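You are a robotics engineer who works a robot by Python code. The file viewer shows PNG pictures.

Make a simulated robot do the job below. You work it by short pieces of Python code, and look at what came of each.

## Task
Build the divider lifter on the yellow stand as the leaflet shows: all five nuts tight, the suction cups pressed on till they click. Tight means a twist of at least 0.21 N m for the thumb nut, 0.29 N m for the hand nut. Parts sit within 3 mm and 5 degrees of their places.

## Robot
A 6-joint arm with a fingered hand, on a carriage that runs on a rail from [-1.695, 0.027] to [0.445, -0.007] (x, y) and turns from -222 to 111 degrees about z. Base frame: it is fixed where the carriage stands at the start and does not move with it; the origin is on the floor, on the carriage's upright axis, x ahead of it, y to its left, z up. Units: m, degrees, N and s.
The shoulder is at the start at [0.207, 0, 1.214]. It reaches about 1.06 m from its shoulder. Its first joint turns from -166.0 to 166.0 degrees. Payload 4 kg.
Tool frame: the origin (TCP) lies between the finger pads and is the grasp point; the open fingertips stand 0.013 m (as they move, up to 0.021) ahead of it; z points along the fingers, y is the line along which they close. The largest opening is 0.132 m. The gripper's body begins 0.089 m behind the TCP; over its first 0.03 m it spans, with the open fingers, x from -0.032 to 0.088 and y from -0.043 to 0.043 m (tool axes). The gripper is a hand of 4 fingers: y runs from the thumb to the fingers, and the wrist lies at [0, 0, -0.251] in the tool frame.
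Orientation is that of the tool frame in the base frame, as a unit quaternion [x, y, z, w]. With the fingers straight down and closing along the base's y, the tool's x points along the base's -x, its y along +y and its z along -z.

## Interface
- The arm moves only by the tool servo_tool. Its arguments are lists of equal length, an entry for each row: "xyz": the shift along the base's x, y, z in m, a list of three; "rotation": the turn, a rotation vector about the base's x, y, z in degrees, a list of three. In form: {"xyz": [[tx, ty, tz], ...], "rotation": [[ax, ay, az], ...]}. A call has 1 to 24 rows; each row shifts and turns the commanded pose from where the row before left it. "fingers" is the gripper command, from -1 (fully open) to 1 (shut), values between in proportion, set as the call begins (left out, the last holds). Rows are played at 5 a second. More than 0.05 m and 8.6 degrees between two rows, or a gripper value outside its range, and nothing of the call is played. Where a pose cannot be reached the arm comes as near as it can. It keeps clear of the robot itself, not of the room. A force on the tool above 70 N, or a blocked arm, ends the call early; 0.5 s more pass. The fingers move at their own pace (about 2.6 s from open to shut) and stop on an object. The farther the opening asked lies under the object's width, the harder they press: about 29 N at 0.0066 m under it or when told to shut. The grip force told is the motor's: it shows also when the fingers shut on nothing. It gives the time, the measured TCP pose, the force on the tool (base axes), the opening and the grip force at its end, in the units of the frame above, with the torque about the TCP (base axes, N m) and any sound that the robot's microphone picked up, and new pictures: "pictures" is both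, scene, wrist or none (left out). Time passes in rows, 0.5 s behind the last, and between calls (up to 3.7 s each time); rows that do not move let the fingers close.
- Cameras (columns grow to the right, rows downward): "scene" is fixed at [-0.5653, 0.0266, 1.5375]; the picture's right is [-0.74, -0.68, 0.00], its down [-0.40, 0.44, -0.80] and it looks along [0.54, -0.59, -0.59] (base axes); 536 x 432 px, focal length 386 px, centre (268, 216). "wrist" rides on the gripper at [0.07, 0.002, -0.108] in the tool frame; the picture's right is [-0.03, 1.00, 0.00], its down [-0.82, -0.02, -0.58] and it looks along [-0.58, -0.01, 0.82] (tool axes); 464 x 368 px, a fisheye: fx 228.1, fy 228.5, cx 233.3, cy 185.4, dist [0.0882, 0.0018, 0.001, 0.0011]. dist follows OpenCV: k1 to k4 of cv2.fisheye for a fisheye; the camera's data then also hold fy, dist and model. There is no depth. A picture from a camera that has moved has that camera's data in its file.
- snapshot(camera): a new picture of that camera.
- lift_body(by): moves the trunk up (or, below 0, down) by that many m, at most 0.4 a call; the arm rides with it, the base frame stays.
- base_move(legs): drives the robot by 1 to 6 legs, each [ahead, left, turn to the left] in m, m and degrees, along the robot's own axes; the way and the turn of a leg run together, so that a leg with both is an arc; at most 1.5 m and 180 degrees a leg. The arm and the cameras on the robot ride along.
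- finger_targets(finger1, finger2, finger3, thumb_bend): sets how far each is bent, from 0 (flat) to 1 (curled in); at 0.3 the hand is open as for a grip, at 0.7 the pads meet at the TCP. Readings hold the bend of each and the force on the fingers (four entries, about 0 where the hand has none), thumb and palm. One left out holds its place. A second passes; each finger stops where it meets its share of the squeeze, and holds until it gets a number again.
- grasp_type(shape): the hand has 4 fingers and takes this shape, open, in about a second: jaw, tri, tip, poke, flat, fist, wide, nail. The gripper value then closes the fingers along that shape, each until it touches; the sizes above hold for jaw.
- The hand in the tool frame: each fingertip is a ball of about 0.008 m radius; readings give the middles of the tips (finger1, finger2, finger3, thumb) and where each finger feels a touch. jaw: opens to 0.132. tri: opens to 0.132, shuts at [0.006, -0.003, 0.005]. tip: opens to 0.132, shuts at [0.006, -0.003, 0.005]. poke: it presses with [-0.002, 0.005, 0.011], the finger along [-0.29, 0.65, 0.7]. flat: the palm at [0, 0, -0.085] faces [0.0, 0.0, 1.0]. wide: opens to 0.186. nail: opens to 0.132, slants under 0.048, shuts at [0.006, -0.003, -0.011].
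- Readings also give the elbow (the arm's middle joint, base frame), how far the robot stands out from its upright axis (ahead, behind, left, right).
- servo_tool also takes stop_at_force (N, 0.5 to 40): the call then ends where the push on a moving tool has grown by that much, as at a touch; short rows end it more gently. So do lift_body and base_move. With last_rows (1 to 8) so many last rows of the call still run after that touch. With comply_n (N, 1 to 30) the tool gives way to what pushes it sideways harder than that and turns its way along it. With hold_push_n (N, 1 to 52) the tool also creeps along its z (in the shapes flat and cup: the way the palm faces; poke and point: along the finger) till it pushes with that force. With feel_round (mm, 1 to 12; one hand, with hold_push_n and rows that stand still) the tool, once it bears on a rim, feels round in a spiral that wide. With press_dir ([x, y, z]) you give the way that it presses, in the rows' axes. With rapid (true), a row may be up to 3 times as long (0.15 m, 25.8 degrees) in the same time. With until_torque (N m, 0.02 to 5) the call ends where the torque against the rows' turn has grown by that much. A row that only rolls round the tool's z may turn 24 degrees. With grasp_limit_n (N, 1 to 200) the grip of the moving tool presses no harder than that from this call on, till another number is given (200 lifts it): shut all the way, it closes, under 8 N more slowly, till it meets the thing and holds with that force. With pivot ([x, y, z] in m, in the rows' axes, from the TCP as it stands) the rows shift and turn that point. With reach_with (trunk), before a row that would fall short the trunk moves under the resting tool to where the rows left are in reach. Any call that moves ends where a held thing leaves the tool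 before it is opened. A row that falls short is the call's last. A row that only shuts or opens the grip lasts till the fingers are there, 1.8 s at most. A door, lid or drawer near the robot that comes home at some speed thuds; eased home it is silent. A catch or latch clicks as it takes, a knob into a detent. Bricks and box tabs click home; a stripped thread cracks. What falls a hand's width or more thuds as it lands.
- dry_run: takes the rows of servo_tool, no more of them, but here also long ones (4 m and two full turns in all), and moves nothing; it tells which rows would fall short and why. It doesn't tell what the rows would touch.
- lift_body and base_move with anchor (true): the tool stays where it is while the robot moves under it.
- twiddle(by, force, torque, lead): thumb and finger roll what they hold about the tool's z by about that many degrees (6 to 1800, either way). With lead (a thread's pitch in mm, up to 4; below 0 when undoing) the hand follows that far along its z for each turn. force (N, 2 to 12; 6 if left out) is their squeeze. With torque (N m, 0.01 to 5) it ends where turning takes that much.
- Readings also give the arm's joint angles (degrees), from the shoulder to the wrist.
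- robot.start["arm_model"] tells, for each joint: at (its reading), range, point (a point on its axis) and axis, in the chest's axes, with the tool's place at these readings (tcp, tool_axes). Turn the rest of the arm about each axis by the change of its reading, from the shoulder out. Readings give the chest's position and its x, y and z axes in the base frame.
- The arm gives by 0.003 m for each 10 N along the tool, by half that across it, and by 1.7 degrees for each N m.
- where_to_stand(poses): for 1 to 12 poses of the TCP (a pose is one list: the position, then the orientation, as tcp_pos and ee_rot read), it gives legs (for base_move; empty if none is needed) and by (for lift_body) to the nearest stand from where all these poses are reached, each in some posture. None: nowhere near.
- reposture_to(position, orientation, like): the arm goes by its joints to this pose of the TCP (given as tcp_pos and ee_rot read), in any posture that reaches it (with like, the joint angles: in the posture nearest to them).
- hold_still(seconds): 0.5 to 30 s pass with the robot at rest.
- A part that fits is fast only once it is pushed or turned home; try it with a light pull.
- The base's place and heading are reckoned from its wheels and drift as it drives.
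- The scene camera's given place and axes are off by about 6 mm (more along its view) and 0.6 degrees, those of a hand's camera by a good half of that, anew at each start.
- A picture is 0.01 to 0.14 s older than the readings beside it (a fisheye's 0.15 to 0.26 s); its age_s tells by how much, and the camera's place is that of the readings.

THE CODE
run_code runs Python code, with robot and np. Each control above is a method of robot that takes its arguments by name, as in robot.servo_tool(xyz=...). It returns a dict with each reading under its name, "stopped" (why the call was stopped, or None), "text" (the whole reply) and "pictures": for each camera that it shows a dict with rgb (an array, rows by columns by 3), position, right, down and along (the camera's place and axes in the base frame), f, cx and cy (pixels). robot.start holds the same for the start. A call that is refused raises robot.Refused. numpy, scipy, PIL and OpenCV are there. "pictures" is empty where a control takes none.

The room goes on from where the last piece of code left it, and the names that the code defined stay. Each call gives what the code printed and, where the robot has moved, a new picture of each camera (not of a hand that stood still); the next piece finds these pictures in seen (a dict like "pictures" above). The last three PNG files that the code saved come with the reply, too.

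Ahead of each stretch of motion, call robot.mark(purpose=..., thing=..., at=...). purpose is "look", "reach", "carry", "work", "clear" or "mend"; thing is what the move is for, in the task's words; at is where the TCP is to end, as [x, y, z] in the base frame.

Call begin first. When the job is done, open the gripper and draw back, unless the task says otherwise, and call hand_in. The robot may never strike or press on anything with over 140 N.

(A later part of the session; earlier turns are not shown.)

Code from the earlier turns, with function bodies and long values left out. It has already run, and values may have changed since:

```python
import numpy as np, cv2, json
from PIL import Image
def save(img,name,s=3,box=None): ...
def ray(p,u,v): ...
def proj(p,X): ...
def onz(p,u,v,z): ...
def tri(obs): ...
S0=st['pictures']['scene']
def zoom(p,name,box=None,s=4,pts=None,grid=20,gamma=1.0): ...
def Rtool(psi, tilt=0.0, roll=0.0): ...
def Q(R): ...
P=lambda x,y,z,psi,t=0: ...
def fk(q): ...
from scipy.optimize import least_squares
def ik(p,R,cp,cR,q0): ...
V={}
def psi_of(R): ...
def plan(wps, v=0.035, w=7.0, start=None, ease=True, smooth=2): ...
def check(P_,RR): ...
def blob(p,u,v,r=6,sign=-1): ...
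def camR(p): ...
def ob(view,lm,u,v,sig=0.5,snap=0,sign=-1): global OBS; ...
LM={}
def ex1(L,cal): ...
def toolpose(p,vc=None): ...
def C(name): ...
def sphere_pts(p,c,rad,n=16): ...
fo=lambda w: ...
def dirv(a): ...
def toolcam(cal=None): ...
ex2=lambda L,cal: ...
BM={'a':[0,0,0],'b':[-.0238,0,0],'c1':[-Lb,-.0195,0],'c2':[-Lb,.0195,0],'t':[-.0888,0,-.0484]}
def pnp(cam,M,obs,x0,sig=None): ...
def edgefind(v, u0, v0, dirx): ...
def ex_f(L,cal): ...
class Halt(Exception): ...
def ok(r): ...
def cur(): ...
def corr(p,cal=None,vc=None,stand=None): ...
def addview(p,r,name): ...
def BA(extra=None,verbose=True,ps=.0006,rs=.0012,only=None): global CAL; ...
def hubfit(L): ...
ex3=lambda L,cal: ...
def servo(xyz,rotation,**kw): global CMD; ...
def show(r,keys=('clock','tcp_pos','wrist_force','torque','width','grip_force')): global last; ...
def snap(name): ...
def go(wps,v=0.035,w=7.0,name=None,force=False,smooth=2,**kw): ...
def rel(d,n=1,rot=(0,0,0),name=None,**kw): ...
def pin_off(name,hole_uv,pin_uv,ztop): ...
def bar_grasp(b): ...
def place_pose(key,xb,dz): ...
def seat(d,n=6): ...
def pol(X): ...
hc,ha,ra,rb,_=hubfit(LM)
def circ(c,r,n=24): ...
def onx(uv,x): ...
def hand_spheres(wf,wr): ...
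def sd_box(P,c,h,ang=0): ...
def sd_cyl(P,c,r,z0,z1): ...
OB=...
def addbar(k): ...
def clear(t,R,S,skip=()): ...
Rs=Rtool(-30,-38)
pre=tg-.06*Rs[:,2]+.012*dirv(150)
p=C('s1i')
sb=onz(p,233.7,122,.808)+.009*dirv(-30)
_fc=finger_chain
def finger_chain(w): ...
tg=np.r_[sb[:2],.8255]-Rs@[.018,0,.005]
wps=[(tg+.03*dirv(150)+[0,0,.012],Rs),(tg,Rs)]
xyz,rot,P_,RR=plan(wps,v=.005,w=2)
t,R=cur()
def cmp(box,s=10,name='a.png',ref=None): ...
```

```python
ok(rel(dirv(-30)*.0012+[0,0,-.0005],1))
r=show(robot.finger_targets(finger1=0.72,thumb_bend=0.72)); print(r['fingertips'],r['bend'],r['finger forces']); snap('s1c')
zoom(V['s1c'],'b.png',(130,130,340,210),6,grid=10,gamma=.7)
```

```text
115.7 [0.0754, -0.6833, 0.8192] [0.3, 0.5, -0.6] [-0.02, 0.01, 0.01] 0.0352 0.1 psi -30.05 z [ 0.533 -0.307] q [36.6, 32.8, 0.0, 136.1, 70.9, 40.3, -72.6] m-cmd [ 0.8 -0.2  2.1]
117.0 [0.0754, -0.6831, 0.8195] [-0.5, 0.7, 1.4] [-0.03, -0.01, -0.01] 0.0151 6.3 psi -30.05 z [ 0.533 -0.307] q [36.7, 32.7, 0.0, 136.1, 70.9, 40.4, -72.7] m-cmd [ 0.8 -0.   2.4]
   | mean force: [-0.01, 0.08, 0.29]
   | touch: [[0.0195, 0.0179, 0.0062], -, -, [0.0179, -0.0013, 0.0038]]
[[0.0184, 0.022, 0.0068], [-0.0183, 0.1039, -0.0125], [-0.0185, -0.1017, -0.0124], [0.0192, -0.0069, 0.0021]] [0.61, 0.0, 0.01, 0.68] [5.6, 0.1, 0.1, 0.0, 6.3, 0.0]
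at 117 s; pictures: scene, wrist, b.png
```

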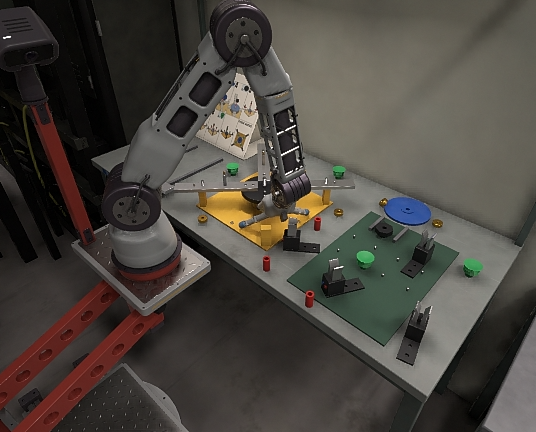

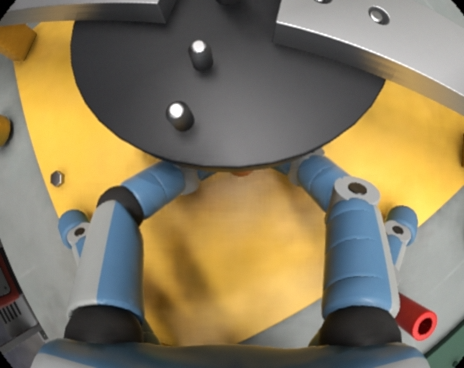

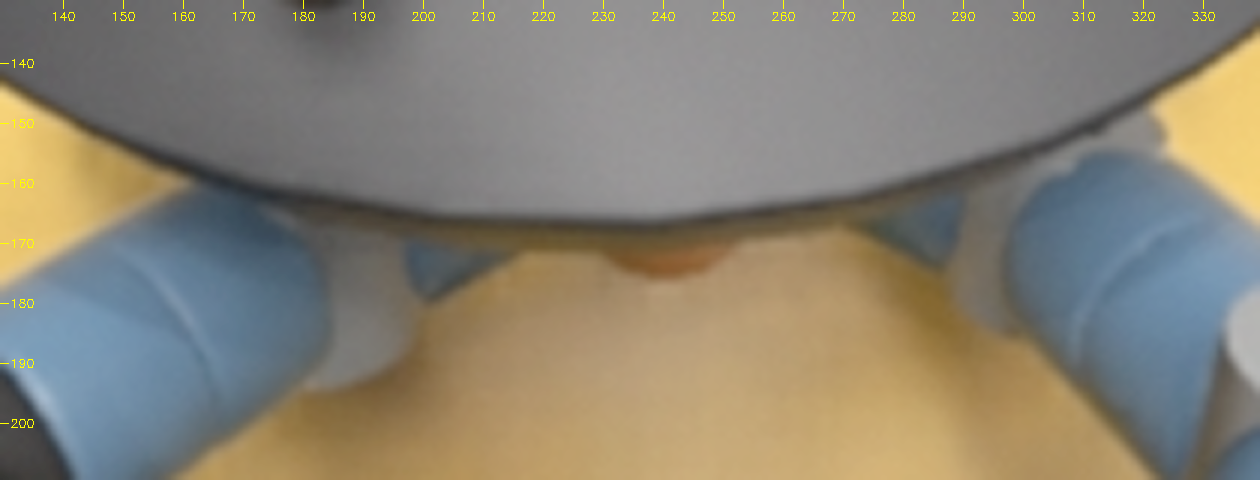

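```python
OB['cup1']=lambda P:sd_cyl(P,[.361,-.786],.023,.8,.838)
OB['rail']=lambda P:sd_box(P,[.476,-.69,.806],[.008,.19,.005])
OB['bar1']=lambda P:sd_box(P,[.556,-.545,.817],[.13,.02,.006]); OB['stem1']=lambda P:sd_cyl(P,[.582,-.544],.005,.82,.872)
OB['nut2']=lambda P:sd_cyl(P,[-.062,-.849],.014,.8,.818); OB['nut1']=lambda P:sd_cyl(P,[.229,-.535],.014,.8,.818)
S=hand_spheres(.02,.2); PIN=np.array([.0187,.008,.005])
res=[]
for x in np.arange(-.06,.42,.02):
  for y in np.arange(-.80,-.56,.02):
    r_=np.hypot(x-hc[0],y-hc[1]); an=np.degrees(np.arctan2(y-hc[1],x-hc[0]))
    if r_<.115 or abs((an+45)%90-45)>18: continue
    onp=max(abs(x-hc[0]),abs(y-hc[1]))
    if .145<onp<.175: continue
    zg=.826 if onp<.16 else .819
    best=None
    for az in range(-120,50,10):
        R=Rtool(az,-38); c=clear(np.array([x,y,zg])-R@PIN,R,S,('plate','table'))
        if best is None or c[0][0]>best[0]: best=(float(c[0][0]),az,round(x,3),round(y,3),c[0][1])
    res.append(best)
for b in sorted(res,reverse=True)[:10]: print(b)
print([b for b in res if b[2]<.1 and b[0]>.003])
```

```text
(0.0352, -30, np.float64(0.16), np.float64(-0.58), 'nut1')
(0.0278, -120, np.float64(0.1), np.float64(-0.58), 'nut1')
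(0.0256, -40, np.float64(0.16), np.float64(-0.6), 'hub')
(0.025, -110, np.float64(0.12), np.float64(-0.6), 'nut1')
(0.024, -120, np.float64(0.12), np.float64(-0.58), 'nut1')
(0.0226, -50, np.float64(-0.04), np.float64(-0.78), 'g1b')
(0.0225, -40, np.float64(0.14), np.float64(-0.6), 'postNW')
(0.0217, -120, np.float64(0.4), np.float64(-0.66), 'rail')
(0.0217, -120, np.float64(0.4), np.float64(-0.68), 'rail')
(0.0217, -120, np.float64(0.4), np.float64(-0.7), 'rail')
[(0.0119, -60, np.float64(-0.06), np.float64(-0.78), 'sl2'), (0.0055, -60, np.float64(-0.06), np.float64(-0.76), 'sl2'), (0.0226, -50, np.float64(-0.04), np.float64(-0.78), 'g1b'), (0.0068, -50, np.float64(-0.04), np.float64(-0.76), 'g1j'), (0.0089, 40, np.float64(-0.04), np.float64(-0.72), 'sl2'), (0.0062, 40, np.float64(-0.04), np.float64(-0.7), 'sl2'), (0.0134, -30, np.float64(0.0), np.float64(-0.76), 'nut2'), (0.0169, 40, np.float64(0.0), np.float64(-0.72), 'barSW'), (0.013, 40, np.float64(0.0), np.float64(-0.7), 'g1b'), (0.0053, -50, np.float64(0.02), np.float64(-0.76), 'sl2'), (0.0062, -20, np.float64(0.02), np.float64(-0.74), 'g1b'), (0.0083, 40, np.float64(0.02), np.float64(-0.72), 'barSW'), (0.0058, 40, np.float64(0.02), np.float64(-0.7), 'g1b')]
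at 117 s; pictures: none, as the robot has not moved
```

```python
def gate(wps,S,v,w,mn=.002,skip=(),smooth=2):
    xyz,rot,P_,RR=plan(wps,v,w,smooth=smooth)
    cs=[clear(t,R.as_matrix(),S,skip)[0] for t,R in list(zip(P_,RR))[1:]]
    m=min(cs); print('clearance',float(m[0]),m[1],'row',cs.index(m),'of',len(cs))
    if m[0]<mn: raise Halt('clearance')
t0,R0=cur(); pin0=t0+R0@PIN
SL=np.array([np.r_[PIN+R0.T@[0,0,h],.009] for h in(-.009,0,.011)])
def pp(d,z,tilt,az=-30):
    R=Rtool(az,-tilt); return (pin0+d*dirv(150)+[0,0,z]-R@PIN,R)
wps=[pp(.012,.004,36.5),pp(.033,.009,32),pp(.04,.04,31),pp(.04,.075,32)]
gate(wps,np.vstack([S,SL]),.006,2,skip=('plate',))
robot.mark(purpose='carry',thing='sleeve under the hub',at=[0.39,-0.68,0.82])
ok(go(wps,v=.006,w=2,name='s1o')); print(last['finger forces'])
zoom(V['s1o'],'b.png',(150,90,320,220),6,grid=10,gamma=.7)
```

```text
clearance 0.0041 hub row 3 of 19
121.1 [0.0386, -0.6629, 0.8954] [0.1, -0.7, 0.1] [0.01, 0.01, -0.02] 0.0148 7.3 psi -29.84 z [ 0.45  -0.268] q [39.6, 19.3, 0.0, 135.0, 50.1, 42.6, -51.3] m-cmd [-0.7 -0.1  1.4]
   | touch: [[0.0195, 0.0206, 0.0075], -, -, [0.019, 0.0017, 0.0031]]
   err mm [-1.6 -0.1 -1. ]
[6.9, 0.0, 0.1, 0.0, 6.9, 0.0]
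at 121 s; pictures: scene, wrist, b.png
```

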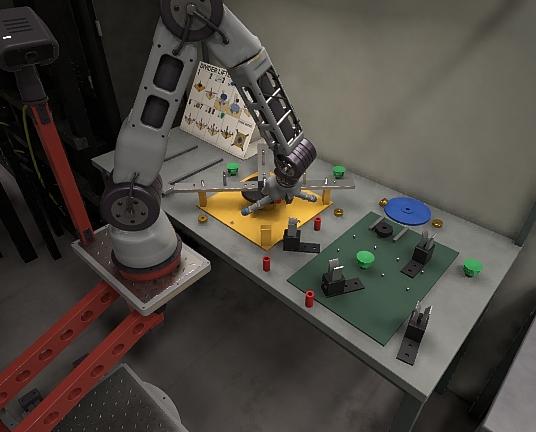

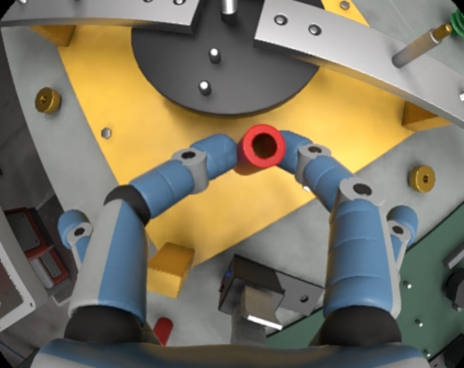

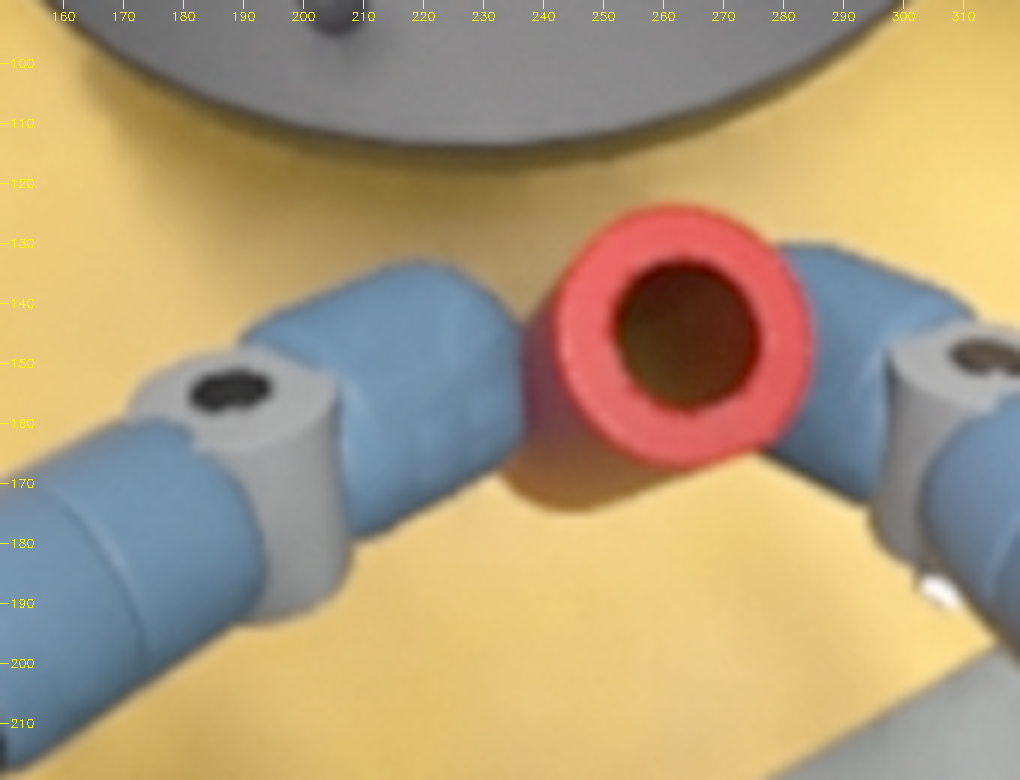

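```python
print(last['fingertips'],last['bend'])
tc=toolcam()
def circ3(c,n,r,k=72):
    n=n/np.linalg.norm(n); a=np.cross(n,[.3,.9,.1]);a/=np.linalg.norm(a);b=np.cross(n,a);t=np.linspace(0,2*np.pi,k,endpoint=False)
    return c+r*(np.outer(np.cos(t),a)+np.outer(np.sin(t),b))
def cdist(cam,c,n,r,pts):
    # signed distance (m) of the rays' hits on the circle's plane from the circle
    out=[]
    for uv in pts:
        o,d=ray(cam,*uv); X=o+d*((c-o)@n)/(d@n); out.append(np.linalg.norm(X-c)-r)
    return np.array(out)
top=[(262,123.3),(285.3,146),(263,167.3),(241.5,144.5),(247,130),(278.5,130.5),(278,162),(247.5,160.5)]
bot=[(244,174.7),(236,171.8),(233,168.5),(251,173.6)]
def f(x,r=.0094,L=.037):
    n=np.array([x[3],x[4],1.]);n/=np.linalg.norm(n); c=x[:3]
    mid=np.array([.0192,.0111,.0053]); w=mid-c
    return np.r_[cdist(tc,c,n,r,top),cdist(tc,c+L*n,n,r,bot)]*1e3
for r_ in(.009,.0094):
    s=least_squares(f,[.03,.014,-.01,-.7,-.2],args=(r_,)); n=np.array([s.x[3],s.x[4],1.]);n/=np.linalg.norm(n); print(s.x,s.fun,n,'mid',s.x[:3]+.0185*n,'bottom',s.x[:3]+.037*n)
    print('angle to plumb at 38 tilt',np.degrees(np.arccos(-(Rtool(0,-38)@n)[2])),Rtool(0,-38)@n)
```

```text
[[0.0179, 0.0249, 0.008], [-0.0183, 0.1039, -0.0125], [-0.0185, -0.1017, -0.0124], [0.0195, -0.004, 0.0024]] [0.59, 0.0, 0.0, 0.71]
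[ 0.035   0.0133 -0.0212 -0.7473 -0.2077] [-0.0362  0.1597 -0.1026 -0.0155 -0.0851  0.0153 -0.1535  0.1854  0.0329  0.1051 -0.0824 -0.0617] [-0.5905 -0.1641  0.7902] mid [ 0.024   0.0103 -0.0066] bottom [0.0131 0.0072 0.008 ]
angle to plumb at 38 tilt 9.524230322262476 [ 0.0212  0.1641 -0.9862]
[ 0.0333  0.0138 -0.0177 -0.7516 -0.2186] [-0.0484  0.1754 -0.1156 -0.0095 -0.1012  0.028  -0.1742  0.2042  0.0455  0.1174 -0.0925 -0.076 ] [-0.5918 -0.1722  0.7875] mid [ 0.0224  0.0106 -0.0031] bottom [0.0114 0.0074 0.0115]
angle to plumb at 38 tilt 9.970635864732948 [ 0.0184  0.1722 -0.9849]
at 121 s; pictures: none, as the robot has not moved
```

```python
PIN=np.array([.0187,.0108,.0053]); n=np.array([-.5918,-.1722,.7875])
SL=np.array([np.r_[PIN+n*h,.01] for h in(-.01,0,.01)]); S=hand_spheres(.02,.186)
def pq(x,y,z,az,tilt,roll=0):
    R=Rtool(az,-tilt,roll); return (np.array([x,y,z])-R@PIN,R)
for ro in(-1.5,1.5): print(ro,np.degrees(np.arccos(-(Rtool(0,-35,ro)@n)[2])))
ro=-1.5 if (Rtool(0,-35,-1.5)@n)[2]<(Rtool(0,-35,1.5)@n)[2] else 1.5
t0,R0=cur(); pin0=t0+R0@PIN
wps=[pq(pin0[0],pin0[1],.975,-38,32),pq(.2,-.69,.99,-75,33),pq(.39,-.68,.96,-120,35,ro),pq(.39,-.68,.88,-120,35,ro),pq(.39,-.68,.829,-120,35,ro)]
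gate(wps,np.vstack([S,SL]),.028,6,mn=.004)
ok(go(wps,v=.028,w=6,name='s1p')); print(last['finger forces'],last['fingertips'])
zoom(V['s1p'],'b.png',(150,90,320,220),6,grid=10,gamma=.7)
```

```text
-1.5 8.886539789174597
1.5 11.300996975700498
clearance 0.0081 table row 22 of 23
NOT PLAYED (array([ 0.135, -0.666,  0.978]), array([ 21.7,  -4. ,   0. , 147.7,  61.6,  28.6, -15.2]), 0.0) (array([ 0.291, -0.669,  0.971]), array([-31.3,  -1.9,   0. , 147.7, 107.1, -20.8,  13.3]), 0.0)
Traceback (most recent call last):
  File "code59", line 11, in <module>
    ok(go(wps,v=.028,w=6,name='s1p')); print(last['finger forces'],last['fingertips'])
       ~~^^^^^^^^^^^^^^^^^^^^^^^^^^^
  File "code29", line 30, in go
    print('NOT PLAYED',bad[0],bad[-1]); raise Halt('unreachable')
                                        ^^^^^^^^^^^^^^^^^^^^^^^^^
Halt: unreachable
at 121 s; pictures: none, as the robot has not moved
```

```python
wps=[pq(pin0[0],pin0[1]-.01,.98,-36,27),pq(.2,-.73,1.0,-75,15),pq(.39,-.71,.96,-120,26,ro),pq(.39,-.69,.88,-120,35,ro),pq(.39,-.69,.829,-120,35,ro)]
xyz,rot,P_,RR=plan(wps,.028,6)
q=last['joint angles'];cp=np.array(last['chest position']);cR=np.array(last['chest axes']).T
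for p,R in zip(P_,RR):
    q,e=ik(p,R.as_matrix(),cp,cR,q); print(np.round(p,3),q,e)
```

```text
[ 0.039 -0.663  0.895] [ 39.5  19.1   0.  135.2  50.2  42.5 -51.4] 0.0
[ 0.039 -0.665  0.912] [ 39.   16.6   0.  134.8  47.8  43.5 -46.8] 0.0
[ 0.04  -0.667  0.933] [ 37.9  13.3   0.  134.2  44.8  44.3 -40.2] 0.0
[ 0.044 -0.67   0.955] [ 36.2   9.8   0.  133.5  41.6  45.  -32.6] 0.0
[ 0.055 -0.674  0.971] [ 33.4   6.7   0.  133.6  39.3  44.3 -24. ] 0.0
[ 0.074 -0.679  0.98 ] [ 29.    3.9   0.  134.7  37.7  41.4 -12.8] 0.0
[ 0.097 -0.684  0.985] [ 23.5   1.7   0.  135.8  35.2  37.9  -0.2] 0.0
[ 0.121 -0.69   0.988] [ 17.5   0.2   0.  136.3  30.9  34.7  14.5] 0.0
[ 0.145 -0.695  0.992] [ 11.2  -0.7   0.  136.   24.5  32.4  31.3] 0.0
[ 0.169 -0.7    0.995] [  5.   -0.9   0.  135.2  16.7  31.4  49.4] 0.0
[ 0.194 -0.704  0.997] [ -1.1  -0.4   0.  133.8   8.6  31.6  67.5] 0.0
[ 0.219 -0.706  0.996] [ -6.8   0.1   0.  133.4   1.6  30.8  84.3] 0.0
[ 0.244 -0.706  0.992] [-12.6   0.6   0.  133.9  -6.2  28.9 102.2] 0.0
[ 0.27  -0.705  0.986] [-18.6   1.8   0.  133.9 -15.2  28.1 121.2] 0.0
[ 0.296 -0.704  0.981] [-24.4   3.6   0.  133.3 -23.9  28.8 139.9] 0.0
[ 0.322 -0.703  0.975] [-29.8   5.8   0.  132.  -30.9  30.9 156.6] 0.0
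[ 0.347 -0.702  0.97 ] [-34.8   8.6   0.  130.  -35.5  33.9 170.8] 0.0
[ 0.372 -0.7    0.963] [-39.1  11.7   0.  127.5 -38.3  37.2 182.6] 0.0
[ 0.392 -0.698  0.953] [-42.6  15.    0.  125.2 -40.2  40.2 193. ] 0.0
[ 0.404 -0.694  0.936] [-45.4  17.9   0.  125.2 -44.7  40.7 202.3] 0.0
[ 0.408 -0.689  0.912] [-47.8  21.    0.  126.8 -52.   39.9 212.3] 0.0
[ 0.409 -0.684  0.886] [-49.8  24.6   0.  128.5 -59.9  39.6 223. ] 0.0
[ 0.409 -0.681  0.86 ] [-50.7  28.2   0.  129.4 -65.5  38.9 230.6] 0.0
[ 0.409 -0.68   0.839] [-50.9  31.    0.  129.6 -69.   37.7 235.2] 0.0
[ 0.409 -0.68   0.822] [-50.9  33.4   0.  129.6 -71.8  37.  238.8] 0.0
at 121 s; pictures: none, as the robot has not moved
```

```python
res=[]
for x in np.arange(.33,.45,.02):
  for y in np.arange(-.76,-.62,.02):
    if np.hypot(x-.361,y+.786)<.075: continue
    for az in (-90,-80,-70,-60,-45,-30,0):
        t,R=pq(x,y,.8205,az,35,ro); c=clear(t,R,S,('plate','table'))
        if c[0][0]>.008: res.append((float(c[0][0]),az,round(float(x),3),round(float(y),3),c[0][1]))
for b in sorted(res,reverse=True)[:24]:
    t,R=pq(b[2],b[3],.8205,b[1],35,ro); print(b,ik(t,R,cp,cR,[-30,25,0,125,-50,15,150]))
```

```text
(0.0181, -45, 0.39, -0.7, 'rail') (array([-24.3,  29.4,   0. , 148.1, -18.3, -32.6,  89.3]), 0.0)
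(0.0148, -30, 0.39, -0.7, 'bar1') (array([-17.1,  29.9,   0. , 145.3, -44.2, -31.5,  93.7]), 0.0)
(0.0143, 0, 0.43, -0.66, 'cup1') (array([-16.6,  31.6,   0. , 139. , -83.6, -32.8, 104.4]), 0.0)
(0.0127, -90, 0.41, -0.66, 'rail') (array([ -52.8,   30.5,    0. ,  143. , -115. ,   31.8,  257.6]), 0.0)
(0.0127, -90, 0.41, -0.68, 'rail') (array([ -50.1,   31. ,    0. ,  141.1, -115.7,   30.9,  255.4]), 0.0)
(0.0127, -90, 0.41, -0.7, 'rail') (array([ -47.6,   31.5,    0. ,  139. , -116.2,   29.9,  253. ]), 0.0)
(0.0127, -90, 0.41, -0.72, 'rail') (array([ -45.3,   32.2,    0. ,  136.9, -116.4,   28.9,  250.6]), 0.0)
(0.0123, -90, 0.41, -0.64, 'bar1') (array([ -55.7,   30.1,    0. ,  144.8, -113.9,   32.7,  259.7]), 0.0)
(0.0118, -45, 0.37, -0.7, 'barNE') (array([-20.7,  29.1,   0. , 149.3, -21.5, -33.6,  88.9]), 0.0)
(0.0116, -80, 0.41, -0.66, 'rail') (array([ -49.8,   29.7,    0. ,  146.6, -132.6,   32.4,  263.1]), 0.0)
(0.0116, -80, 0.41, -0.68, 'rail') (array([ -47. ,   30.1,    0. ,  144.6, -133.7,   31.2,  261.2]), 0.0)
(0.0116, -80, 0.41, -0.7, 'rail') (array([ -44.5,   30.6,    0. ,  142.4, -134.6,   29.8,  259.2]), 0.0)
(0.0116, -80, 0.41, -0.72, 'rail') (array([ -42.2,   31.2,    0. ,  140.1, -135.2,   28.4,  257.2]), 0.0)
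(0.0104, -30, 0.41, -0.7, 'bar1') (array([-20.5,  30.2,   0. , 144.2, -41.4, -30.7,  94.3]), 0.0)
(0.0102, -60, 0.37, -0.7, 'barNE') (array([-29.1,  29. ,   0. , 149.9,   2.8, -34. ,  87.8]), 0.0)
at 121 s; pictures: none, as the robot has not moved
```

```python
res=[]
for x in (.0,.005,.01):
  for y in (-.745,-.755,-.765):
    for az in (-50,-45,-40,-35,-30,-25):
        t,R=pq(x,y,.8275,az,35,ro); c=clear(t,R,S,('table',))
        c=[k for k in c if k[1]!='plate']+[k for k in c if k[1]=='plate']
        res.append((float(c[0][0]),az,x,y,c[0][1],float(c[1][0]),c[1][1],float(c[-1][0])))
for b in sorted(res,reverse=True)[:8]: print(b)
```

```text
(0.0121, -30, 0.0, -0.765, 'nut2', 0.0182, 'g1j', 0.003)
(0.0116, -25, 0.0, -0.755, 'g1b', 0.0122, 'nut2', 0.003)
(0.0114, -50, 0.01, -0.765, 'sl2', 0.0141, 'g1j', 0.003)
(0.0114, -50, 0.005, -0.765, 'g1j', 0.0144, 'sl2', 0.003)
(0.0111, -45, 0.01, -0.765, 'g1j', 0.0154, 'sl2', 0.003)
(0.0105, -25, 0.005, -0.755, 'nut2', 0.0146, 'g1b', 0.003)
(0.0105, -35, 0.0, -0.765, 'g1j', 0.0205, 'nut2', 0.003)
(0.0096, -30, 0.005, -0.765, 'nut2', 0.0166, 'g1j', 0.003)
at 121 s; pictures: none, as the robot has not moved
```

```python
robot.mark(purpose='carry',thing='sleeve under the hub',at=[-0.012,-0.74,0.82])
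wps=[pq(.03,-.715,.915,-29,33),pq(.0,-.76,.89,-28,35,ro),pq(0,-.76,.835,-28,35,ro)]
gate(wps,np.vstack([S,SL]),.018,4,mn=.004)
ok(go(wps,v=.018,w=4,name='s1p')); print(last['finger forces'],last['fingertips'])
zoom(V['s1p'],'b.png',(150,90,320,220),6,grid=10,gamma=.7)
t,R=cur(); print(t+R@PIN)
```

```text
clearance 0.0071 plate row 10 of 11
123.7 [-0.0109, -0.7405, 0.8282] [0.2, 0.1, -0.3] [-0.02, -0.01, 0.01] 0.0148 6.9 psi -27.96 z [ 0.501 -0.288] q [40.0, 36.5, 0.0, 119.8, 54.1, 44.7, -57.1] m-cmd [-0.7  1.2  1.2]
   | touch: [[0.019, 0.0199, 0.0072], -, -, [0.0187, 0.0023, 0.0025]]
   err mm [ 0.   1.3 -0.2]
[6.9, 0.0, 0.0, 0.0, 7.0, 0.1] [[0.0179, 0.0249, 0.008], [-0.0183, 0.1039, -0.0125], [-0.0185, -0.1017, -0.0124], [0.0195, -0.004, 0.0024]]
[ 0.0001 -0.7587  0.8348]
at 124 s; pictures: scene, wrist, b.png
```

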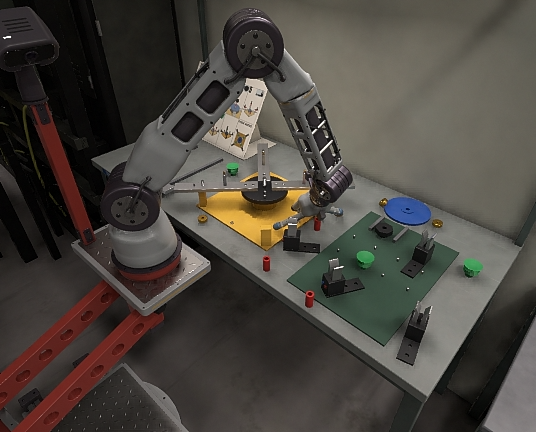

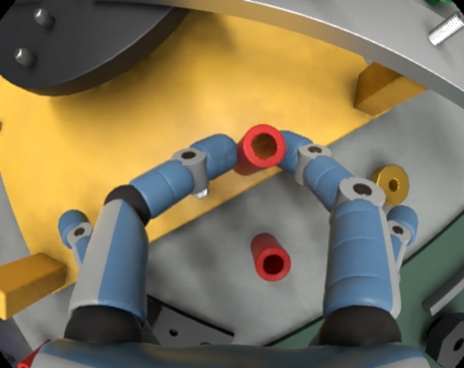

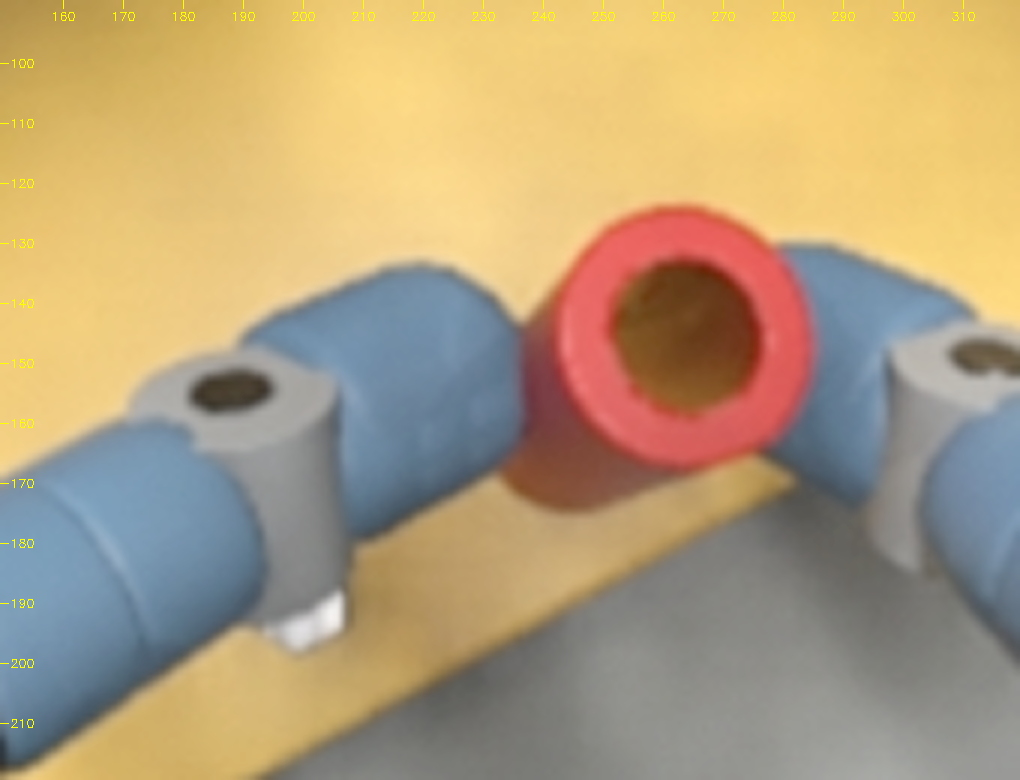

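```python
r=servo([[.0015,0,-.002]]*2+[[0,0,-.0015]]*5,[[0,0,0]]*7,stop_at_force=2); show(r); snap('s1q')
t,R=cur(); print(t+R@PIN,last['finger forces'])
zoom(V['s1q'],'b.png',(150,90,320,220),6,grid=10,gamma=.7)
```

```text
125.6 [-0.0064, -0.7402, 0.8203] [-0.6, -0.3, 0.8] [-0.03, -0.01, 0.02] 0.0148 7.2 psi -27.96 z [ 0.501 -0.288] q [39.6, 37.3, 0.0, 120.1, 55.3, 44.0, -58.3] m-cmd [0. 0. 0.]
   | touch: [[0.0187, 0.0203, 0.0069], -, -, [0.0195, 0.0015, 0.0035]]
   | stopped in row 7: the force on the tool changed by as much as was asked; the commanded pose now lies on the row's line, as far along as the tool got
[ 0.0046 -0.7584  0.8269] [6.8, 0.1, 0.1, 0.0, 7.1, 0.0]
at 126 s; pictures: scene, wrist, b.png
```

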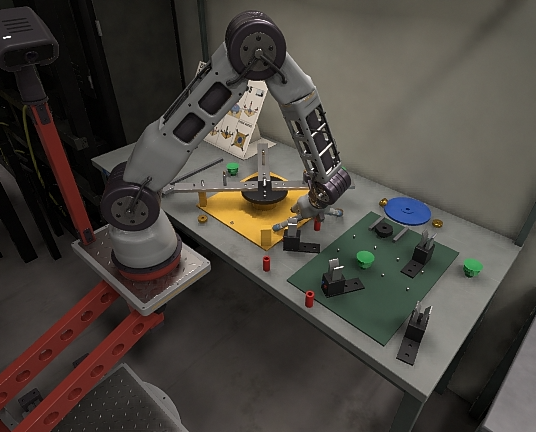

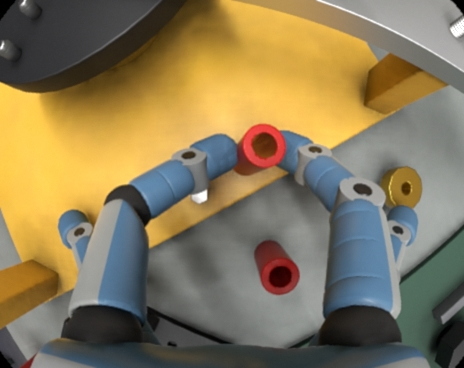

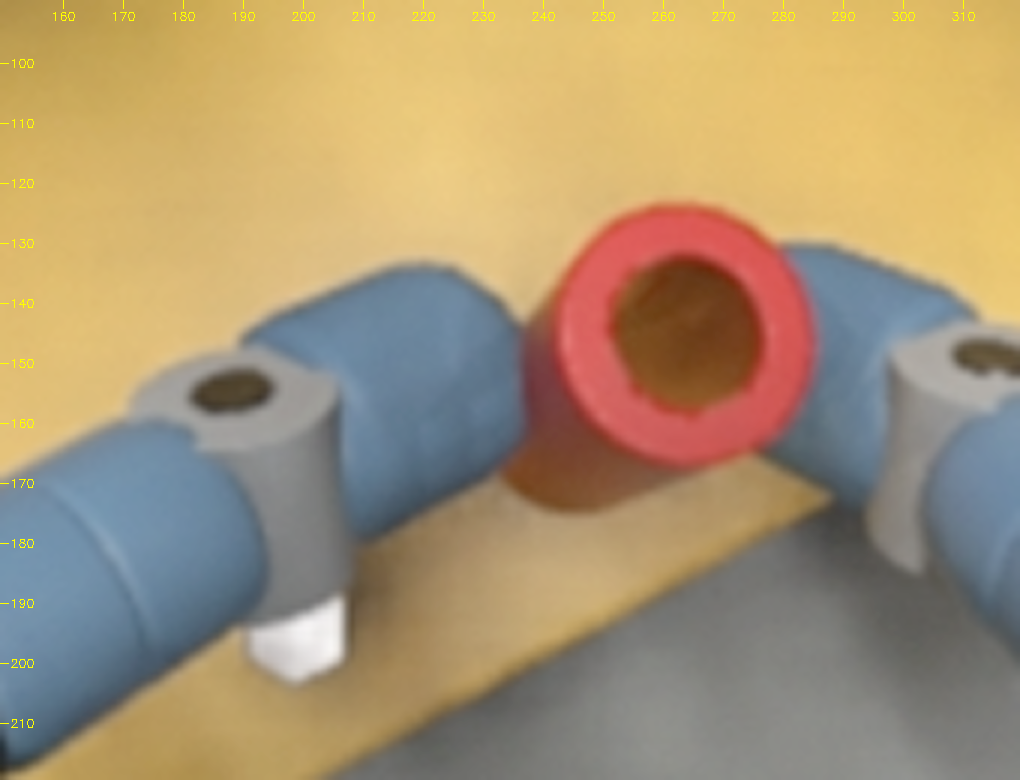

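```python
robot.mark(purpose='clear',thing='sleeve',at=[-0.01,-0.73,0.93])
r=show(robot.finger_targets(finger1=0.54,thumb_bend=0.58)); print(r['fingertips'],r['bend'],r['finger forces']); snap('s1r')
zoom(V['s1r'],'b.png',(150,90,320,220),6,grid=10,gamma=.7)
```

```text
126.9 [-0.007, -0.7405, 0.8197] [-0.4, 0.5, 0.1] [0.0, 0.02, 0.01] 0.043 0.1 psi -28.04 z [ 0.499 -0.29 ] q [39.5, 37.3, 0.0, 120.1, 55.3, 43.9, -58.2] m-cmd [-0.6 -0.3 -0.6]
   | mean force: [0.03, 0.08, 0.43]
[[0.018, 0.0348, 0.0062], [-0.0183, 0.1039, -0.0125], [-0.0185, -0.1017, -0.0124], [0.0181, -0.0251, 0.0034]] [0.54, 0.0, 0.0, 0.59] [0.0, 0.0, 0.0, 0.1, 0.0, 0.1]
at 127 s; pictures: scene, wrist, b.png
```

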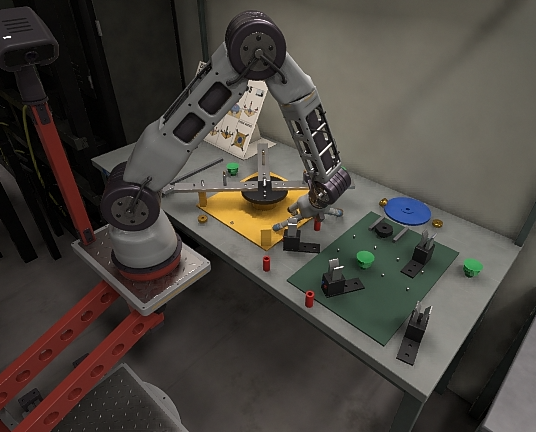

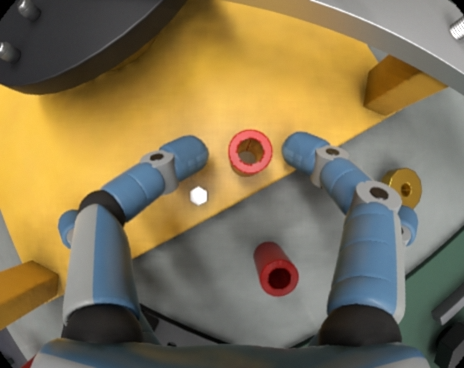

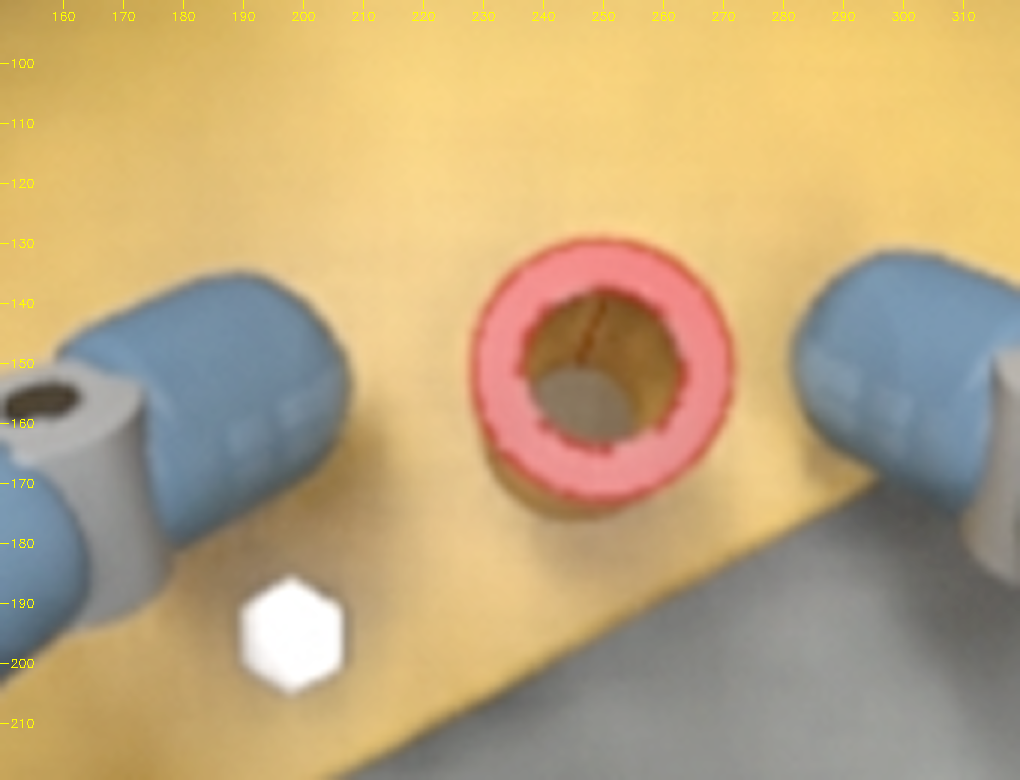

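```python
sl1=onz(C('s1r'),249.7,151.3,.845); print('sleeve1',sl1)
OB['sl1']=(lambda c:(lambda P:sd_cyl(P,c,.01,.8,.845)))(sl1)
t0,R0=cur()
wps=[(t0+[0,0,.06],R0),(t0+[.04,.02,.165],Rtool(-24,-18))]
gate(wps,hand_spheres(.044,.186),.028,6,mn=.003,skip=('sl1','plate'))
ok(go(wps,v=.028,w=6))
g,a=bar_grasp('b1'); g[2]=.8205; print(g,a)
robot.mark(purpose='reach',thing='fourth arm',at=g.tolist())
show(robot.grasp_type(shape='jaw'))
ok(go([([.25,-.68,.99],Rtool(-10)),([.50,-.57,.96],Rtool(a)),(np.r_[g[:2],.92],Rtool(a)),(np.r_[g[:2],.87],None),(g,None)],v=.033,w=7.5,name='b1g',fingers=fo(.056)))
zoom(V['b1g'],'a.png',(110,0,360,320),3.5)
```

```text
sleeve1 [ 0.0031 -0.7554  0.845 ]
clearance 0.0168 g1j row 0 of 8
129.0 [0.0344, -0.7212, 0.9835] [-1.3, -0.4, -0.3] [-0.01, 0.03, 0.0] 0.043 0.1 psi -23.96 z [ 0.284 -0.127] q [28.0, 12.7, 0.0, 120.1, 23.6, 50.7, -18.7] m-cmd [ 0.8 -1.  -1.8]
   err mm [ 1.4 -0.7 -1.2]
[ 0.5655 -0.5454  0.8205] 2.1112124072644494
129.9 [0.0334, -0.7208, 0.9829] [-0.4, 0.9, 0.3] [-0.03, -0.01, 0.0] 0.1304 0.0 psi -23.96 z [ 0.286 -0.127] q [28.1, 12.8, 0.0, 119.9, 23.7, 50.8, -18.7] m-cmd [-0.2 -0.6 -2.4]
134.8 [0.5654, -0.546, 0.8235] [0.2, -0.7, -0.7] [-0.02, -0.02, 0.01] 0.0559 0.1 psi 1.83 z [-0.004 -0.002] q [-57.9, 31.6, 0.0, 119.3, -0.5, 29.3, 57.4] m-cmd [-0.3 -1.2  0.6]
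   err mm [-0.1 -0.6  3. ]
at 135 s; pictures: scene, wrist, a.png
```

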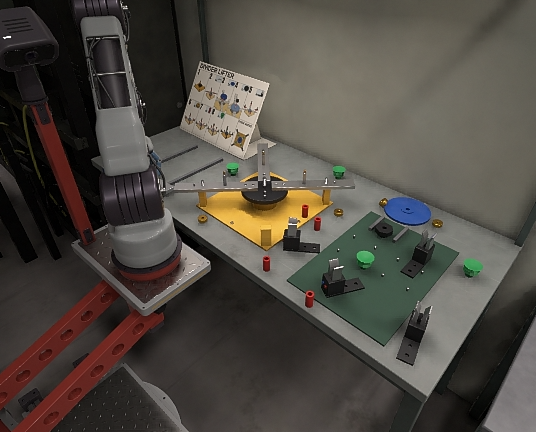

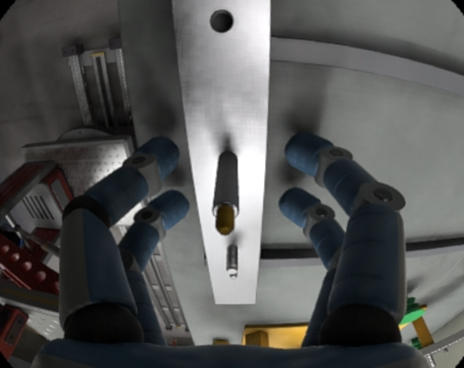

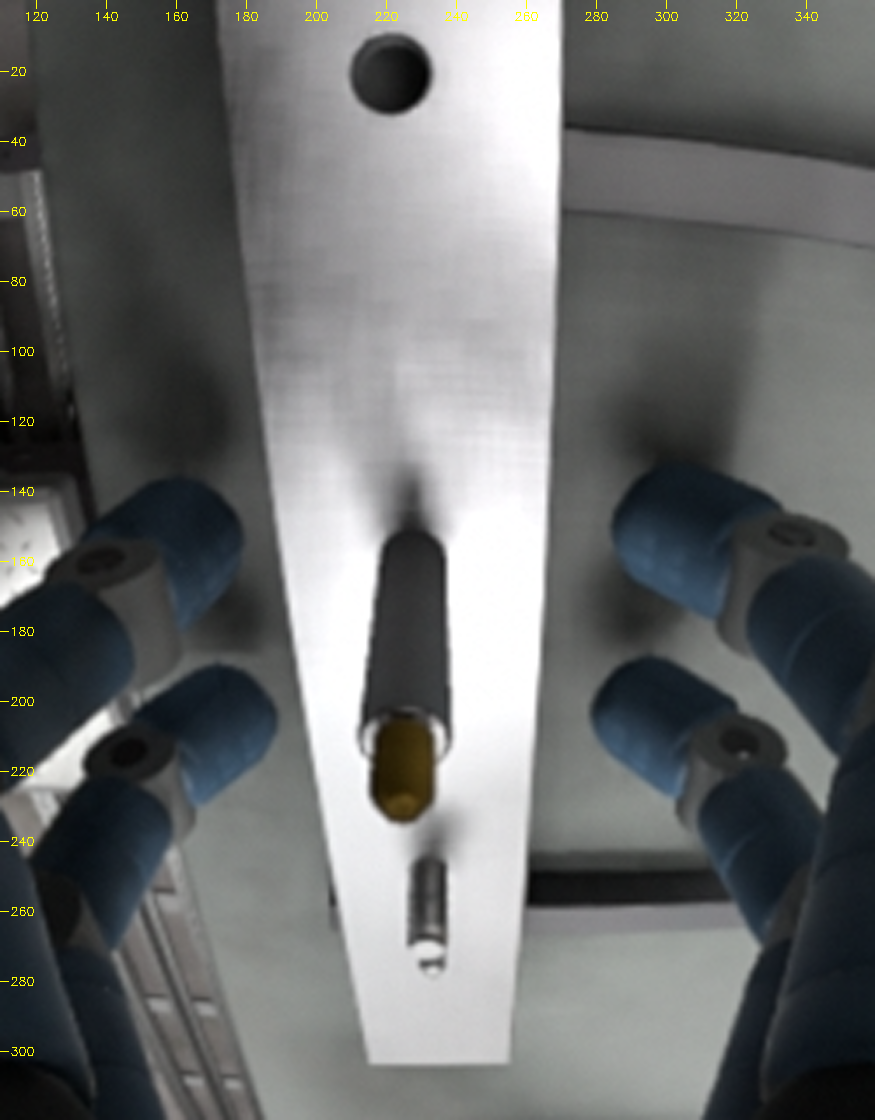

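```python
ob('b1g','b1b',*blob(V['b1g'],221.2,20.5,15),.3)
p0,R0=cur()
ok(rel(-R0[:,1]*.002+[0,0,-.0028],1,rot=(0,0,.5),fingers=fo(.044),grasp_limit_n=200))
ok(rel([0,0,0],1,fingers=1)); print(last['finger forces'],last['fingertips'])
robot.mark(purpose='carry',thing='fourth arm',at=[0.045,-0.621,0.878])
ok(rel([0,0,.02],2,name='b1l')); print(last['finger forces'])
zoom(V['b1l'],'a.png',(150,0,320,320),4,grid=10)
```

```text
135.5 [0.5654, -0.5448, 0.8208] [0.1, -0.4, -0.7] [0.04, -0.02, -0.01] 0.0416 0.1 psi 2.52 z [-0.002 -0.002] q [-58.1, 31.9, 0.0, 119.5, -0.5, 28.8, 57.0] m-cmd [-0.2 -2.   0.7]
   | touch: [[0.0178, 0.0182, 0.004], [-0.018, 0.0191, 0.0038], [-0.0173, -0.0216, 0.0041], [0.0179, -0.0217, 0.0039]]
136.1 [0.5654, -0.5447, 0.8205] [1.0, 0.1, -0.1] [-0.03, -0.04, -0.03] 0.0376 29.0 psi 2.41 z [-0.004 -0.002] q [-58.1, 31.9, 0.0, 119.5, -0.5, 28.8, 57.0] m-cmd [-0.2 -1.9  0.4]
   | mean force: [0.06, -0.28, -0.04]
   | touch: [[0.018, 0.0189, 0.0044], [-0.0175, 0.0184, 0.0042], [-0.0172, -0.0208, 0.0032], [0.0178, -0.0219, 0.0043]]
[24.6, 24.6, 24.8, 0.0, 24.8, 0.0] [[0.0182, 0.0242, 0.0044], [-0.0181, 0.0235, 0.0037], [-0.0181, -0.0253, 0.0039], [0.0181, -0.0256, 0.0044]]
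136.9 [0.5641, -0.5447, 0.8402] [1.0, 1.2, -4.0] [0.0, -0.09, -0.01] 0.0376 28.8 psi 2.52 z [-0.002 -0.002] q [-58.1, 29.5, 0.0, 119.5, -0.4, 31.1, 56.9] m-cmd [-1.5 -1.9  0.1]
   | touch: [[0.0182, 0.0188, 0.0041], [-0.0179, 0.0191, 0.004], [-0.0174, -0.0211, 0.0035], [0.0183, -0.0211, 0.0041]]
[24.7, 24.6, 24.6, 0.0, 24.6, 0.0]
at 137 s; pictures: scene, wrist, a.png
```

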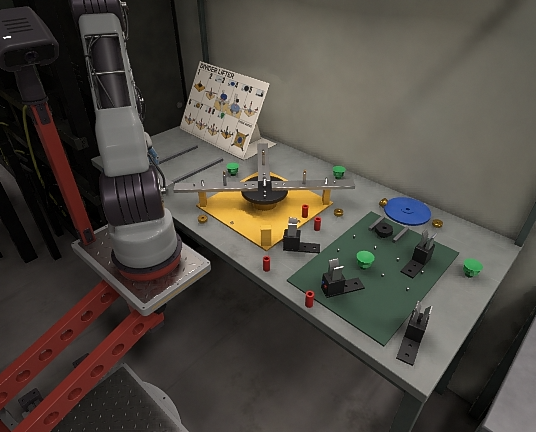

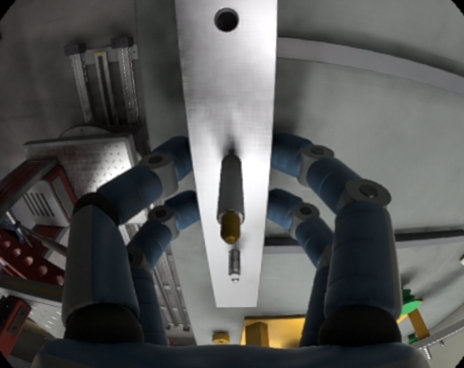

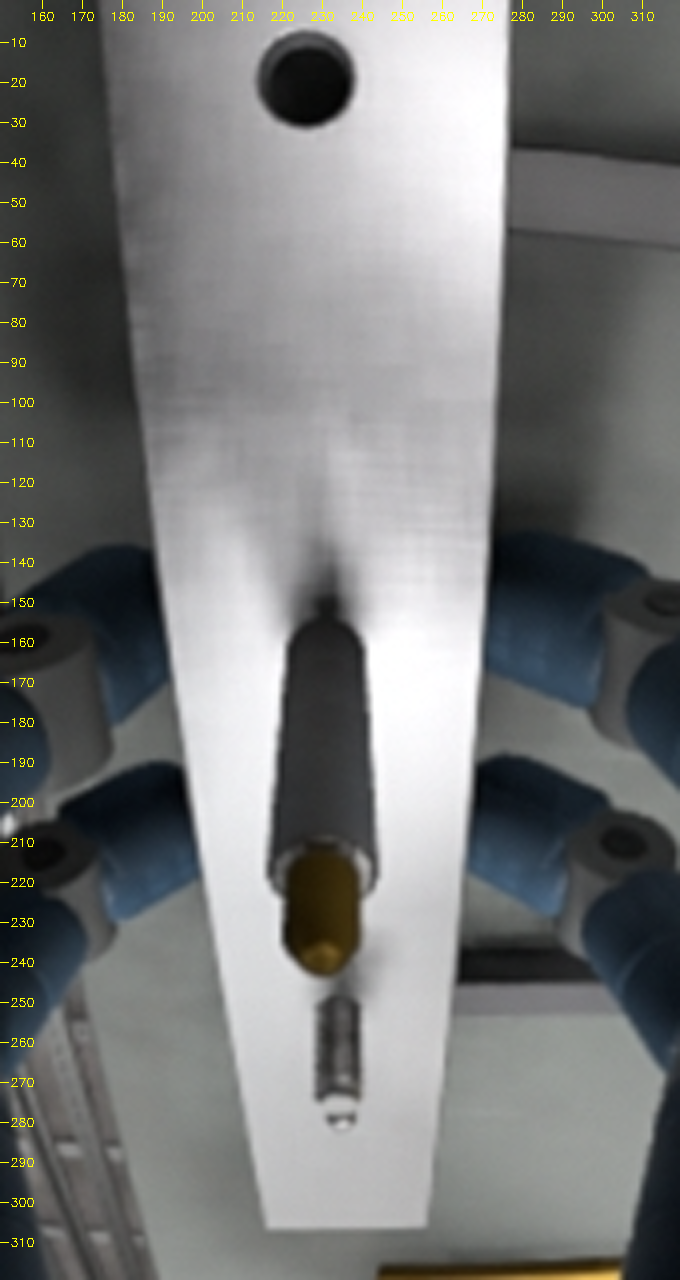

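```python
tc=toolcam()
xb,e=pnp(tc,BM,{'b':(225.8,19.2),'c1':(215.8,306.5),'c2':(256,306.3),'t':(229.8,238)},[.1,0,0,0,0,0]);print(xb[:3],np.degrees(xb[3:]),e)
hc,ha,ra,rb,_=hubfit(LM)
t,Rt=place_pose('NW',xb,.017); print(t,psi_of(Rt))
p0,R0=cur()
ok(go([(p0+[-.005,0,.07],R0),([.50,-.585,.975],Rtool(0)),([.2,-.64,.98],Rtool(-25)),(t+[0.01,0,.075],Rt),(t+[0,0,.04],Rt),(t,None)],v=.03,w=6.5,name='h8'))
p=C('h8')
zoom(V['h8'],'a.png',(170,0,290,70),10,pts=proj(p,np.array([LM['pNWb']])),grid=10)
```

```text
[ 0.106  -0.0006 -0.0055] [ 0.3545  0.7166 -0.0276] [ 0.0465 -0.0119  0.1852  0.2087 -0.1653 -0.1901 -0.0499  0.0006]
[ 0.0444 -0.6207  0.8939] -45.81279345593698
142.8 [0.0429, -0.6214, 0.8926] [-0.3, 0.3, -4.1] [-0.01, -0.02, 0.04] 0.0377 28.4 psi -45.54 z [-0.01   0.008] q [20.8, 11.3, 0.0, 139.3, -1.4, 29.6, 26.9] m-cmd [-3.1 -2.6 -1.2]
   | touch: [[0.0178, 0.0202, 0.0038], [-0.018, 0.0203, 0.0033], [-0.0181, -0.0203, 0.0037], [0.0172, -0.0199, 0.0036]]
   err mm [-1.5 -0.7 -1.3]
at 143 s; pictures: scene, wrist, a.png
```

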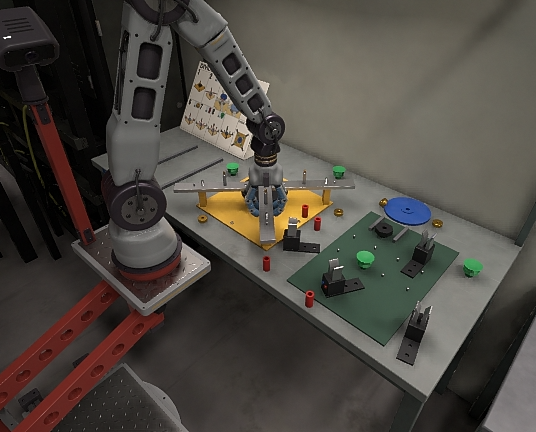

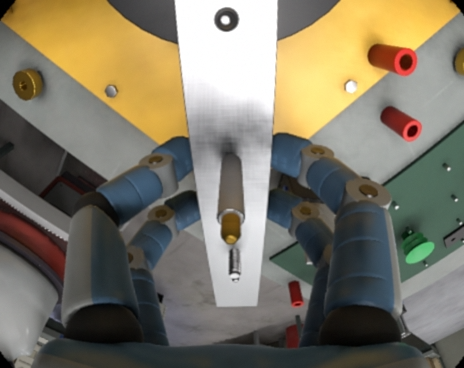

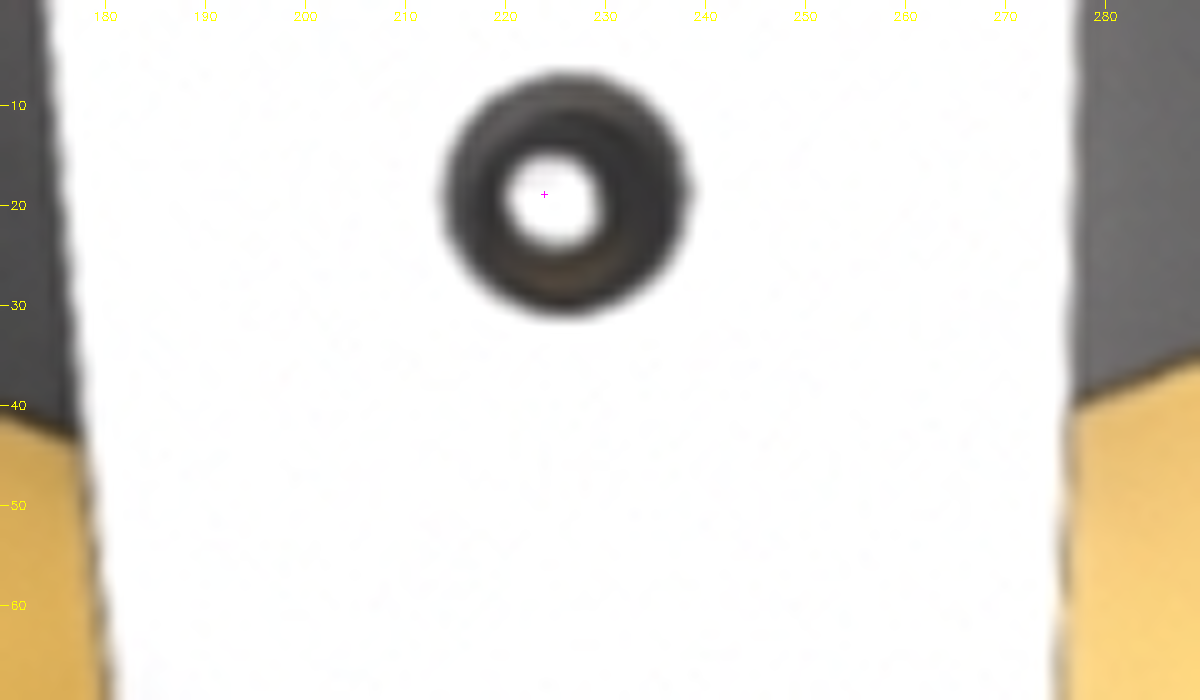

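```python
ob('h8','pNWb',*blob(V['h8'],224.8,19.3,7,1),.25); ob('h8','scrN',111,90.5,.6); ob('h8','scrW',351,86,.6)
d,H=pin_off('h8',(226,19),(224.8,19.3),-.0052); print(d,H)
r=seat(d,7); snap('h9')
zoom(V['h9'],'a.png',(150,0,320,320),4,grid=10)
```

```text
[ 0.0015 -0.0001 -0.0169] [ 0.1002 -0.6793  0.8963]
144.9 [0.0449, -0.6204, 0.8788] [-0.7, 0.5, -1.0] [-0.06, 0.0, -0.09] 0.0377 28.7 psi -45.65 z [-0.01   0.006] q [20.3, 13.2, 0.0, 140.1, -1.6, 26.8, 27.8] m-cmd [0. 0. 0.]
   | touch: [[0.0177, 0.02, 0.0039], [-0.0181, 0.0204, 0.0037], [-0.0177, -0.0204, 0.0041], [0.0183, -0.0198, 0.0045]]
   | stopped in row 8: the force on the tool changed by as much as was asked; the commanded pose now lies on the row's line, as far along as the tool got
at 145 s; pictures: scene, wrist, a.png
```

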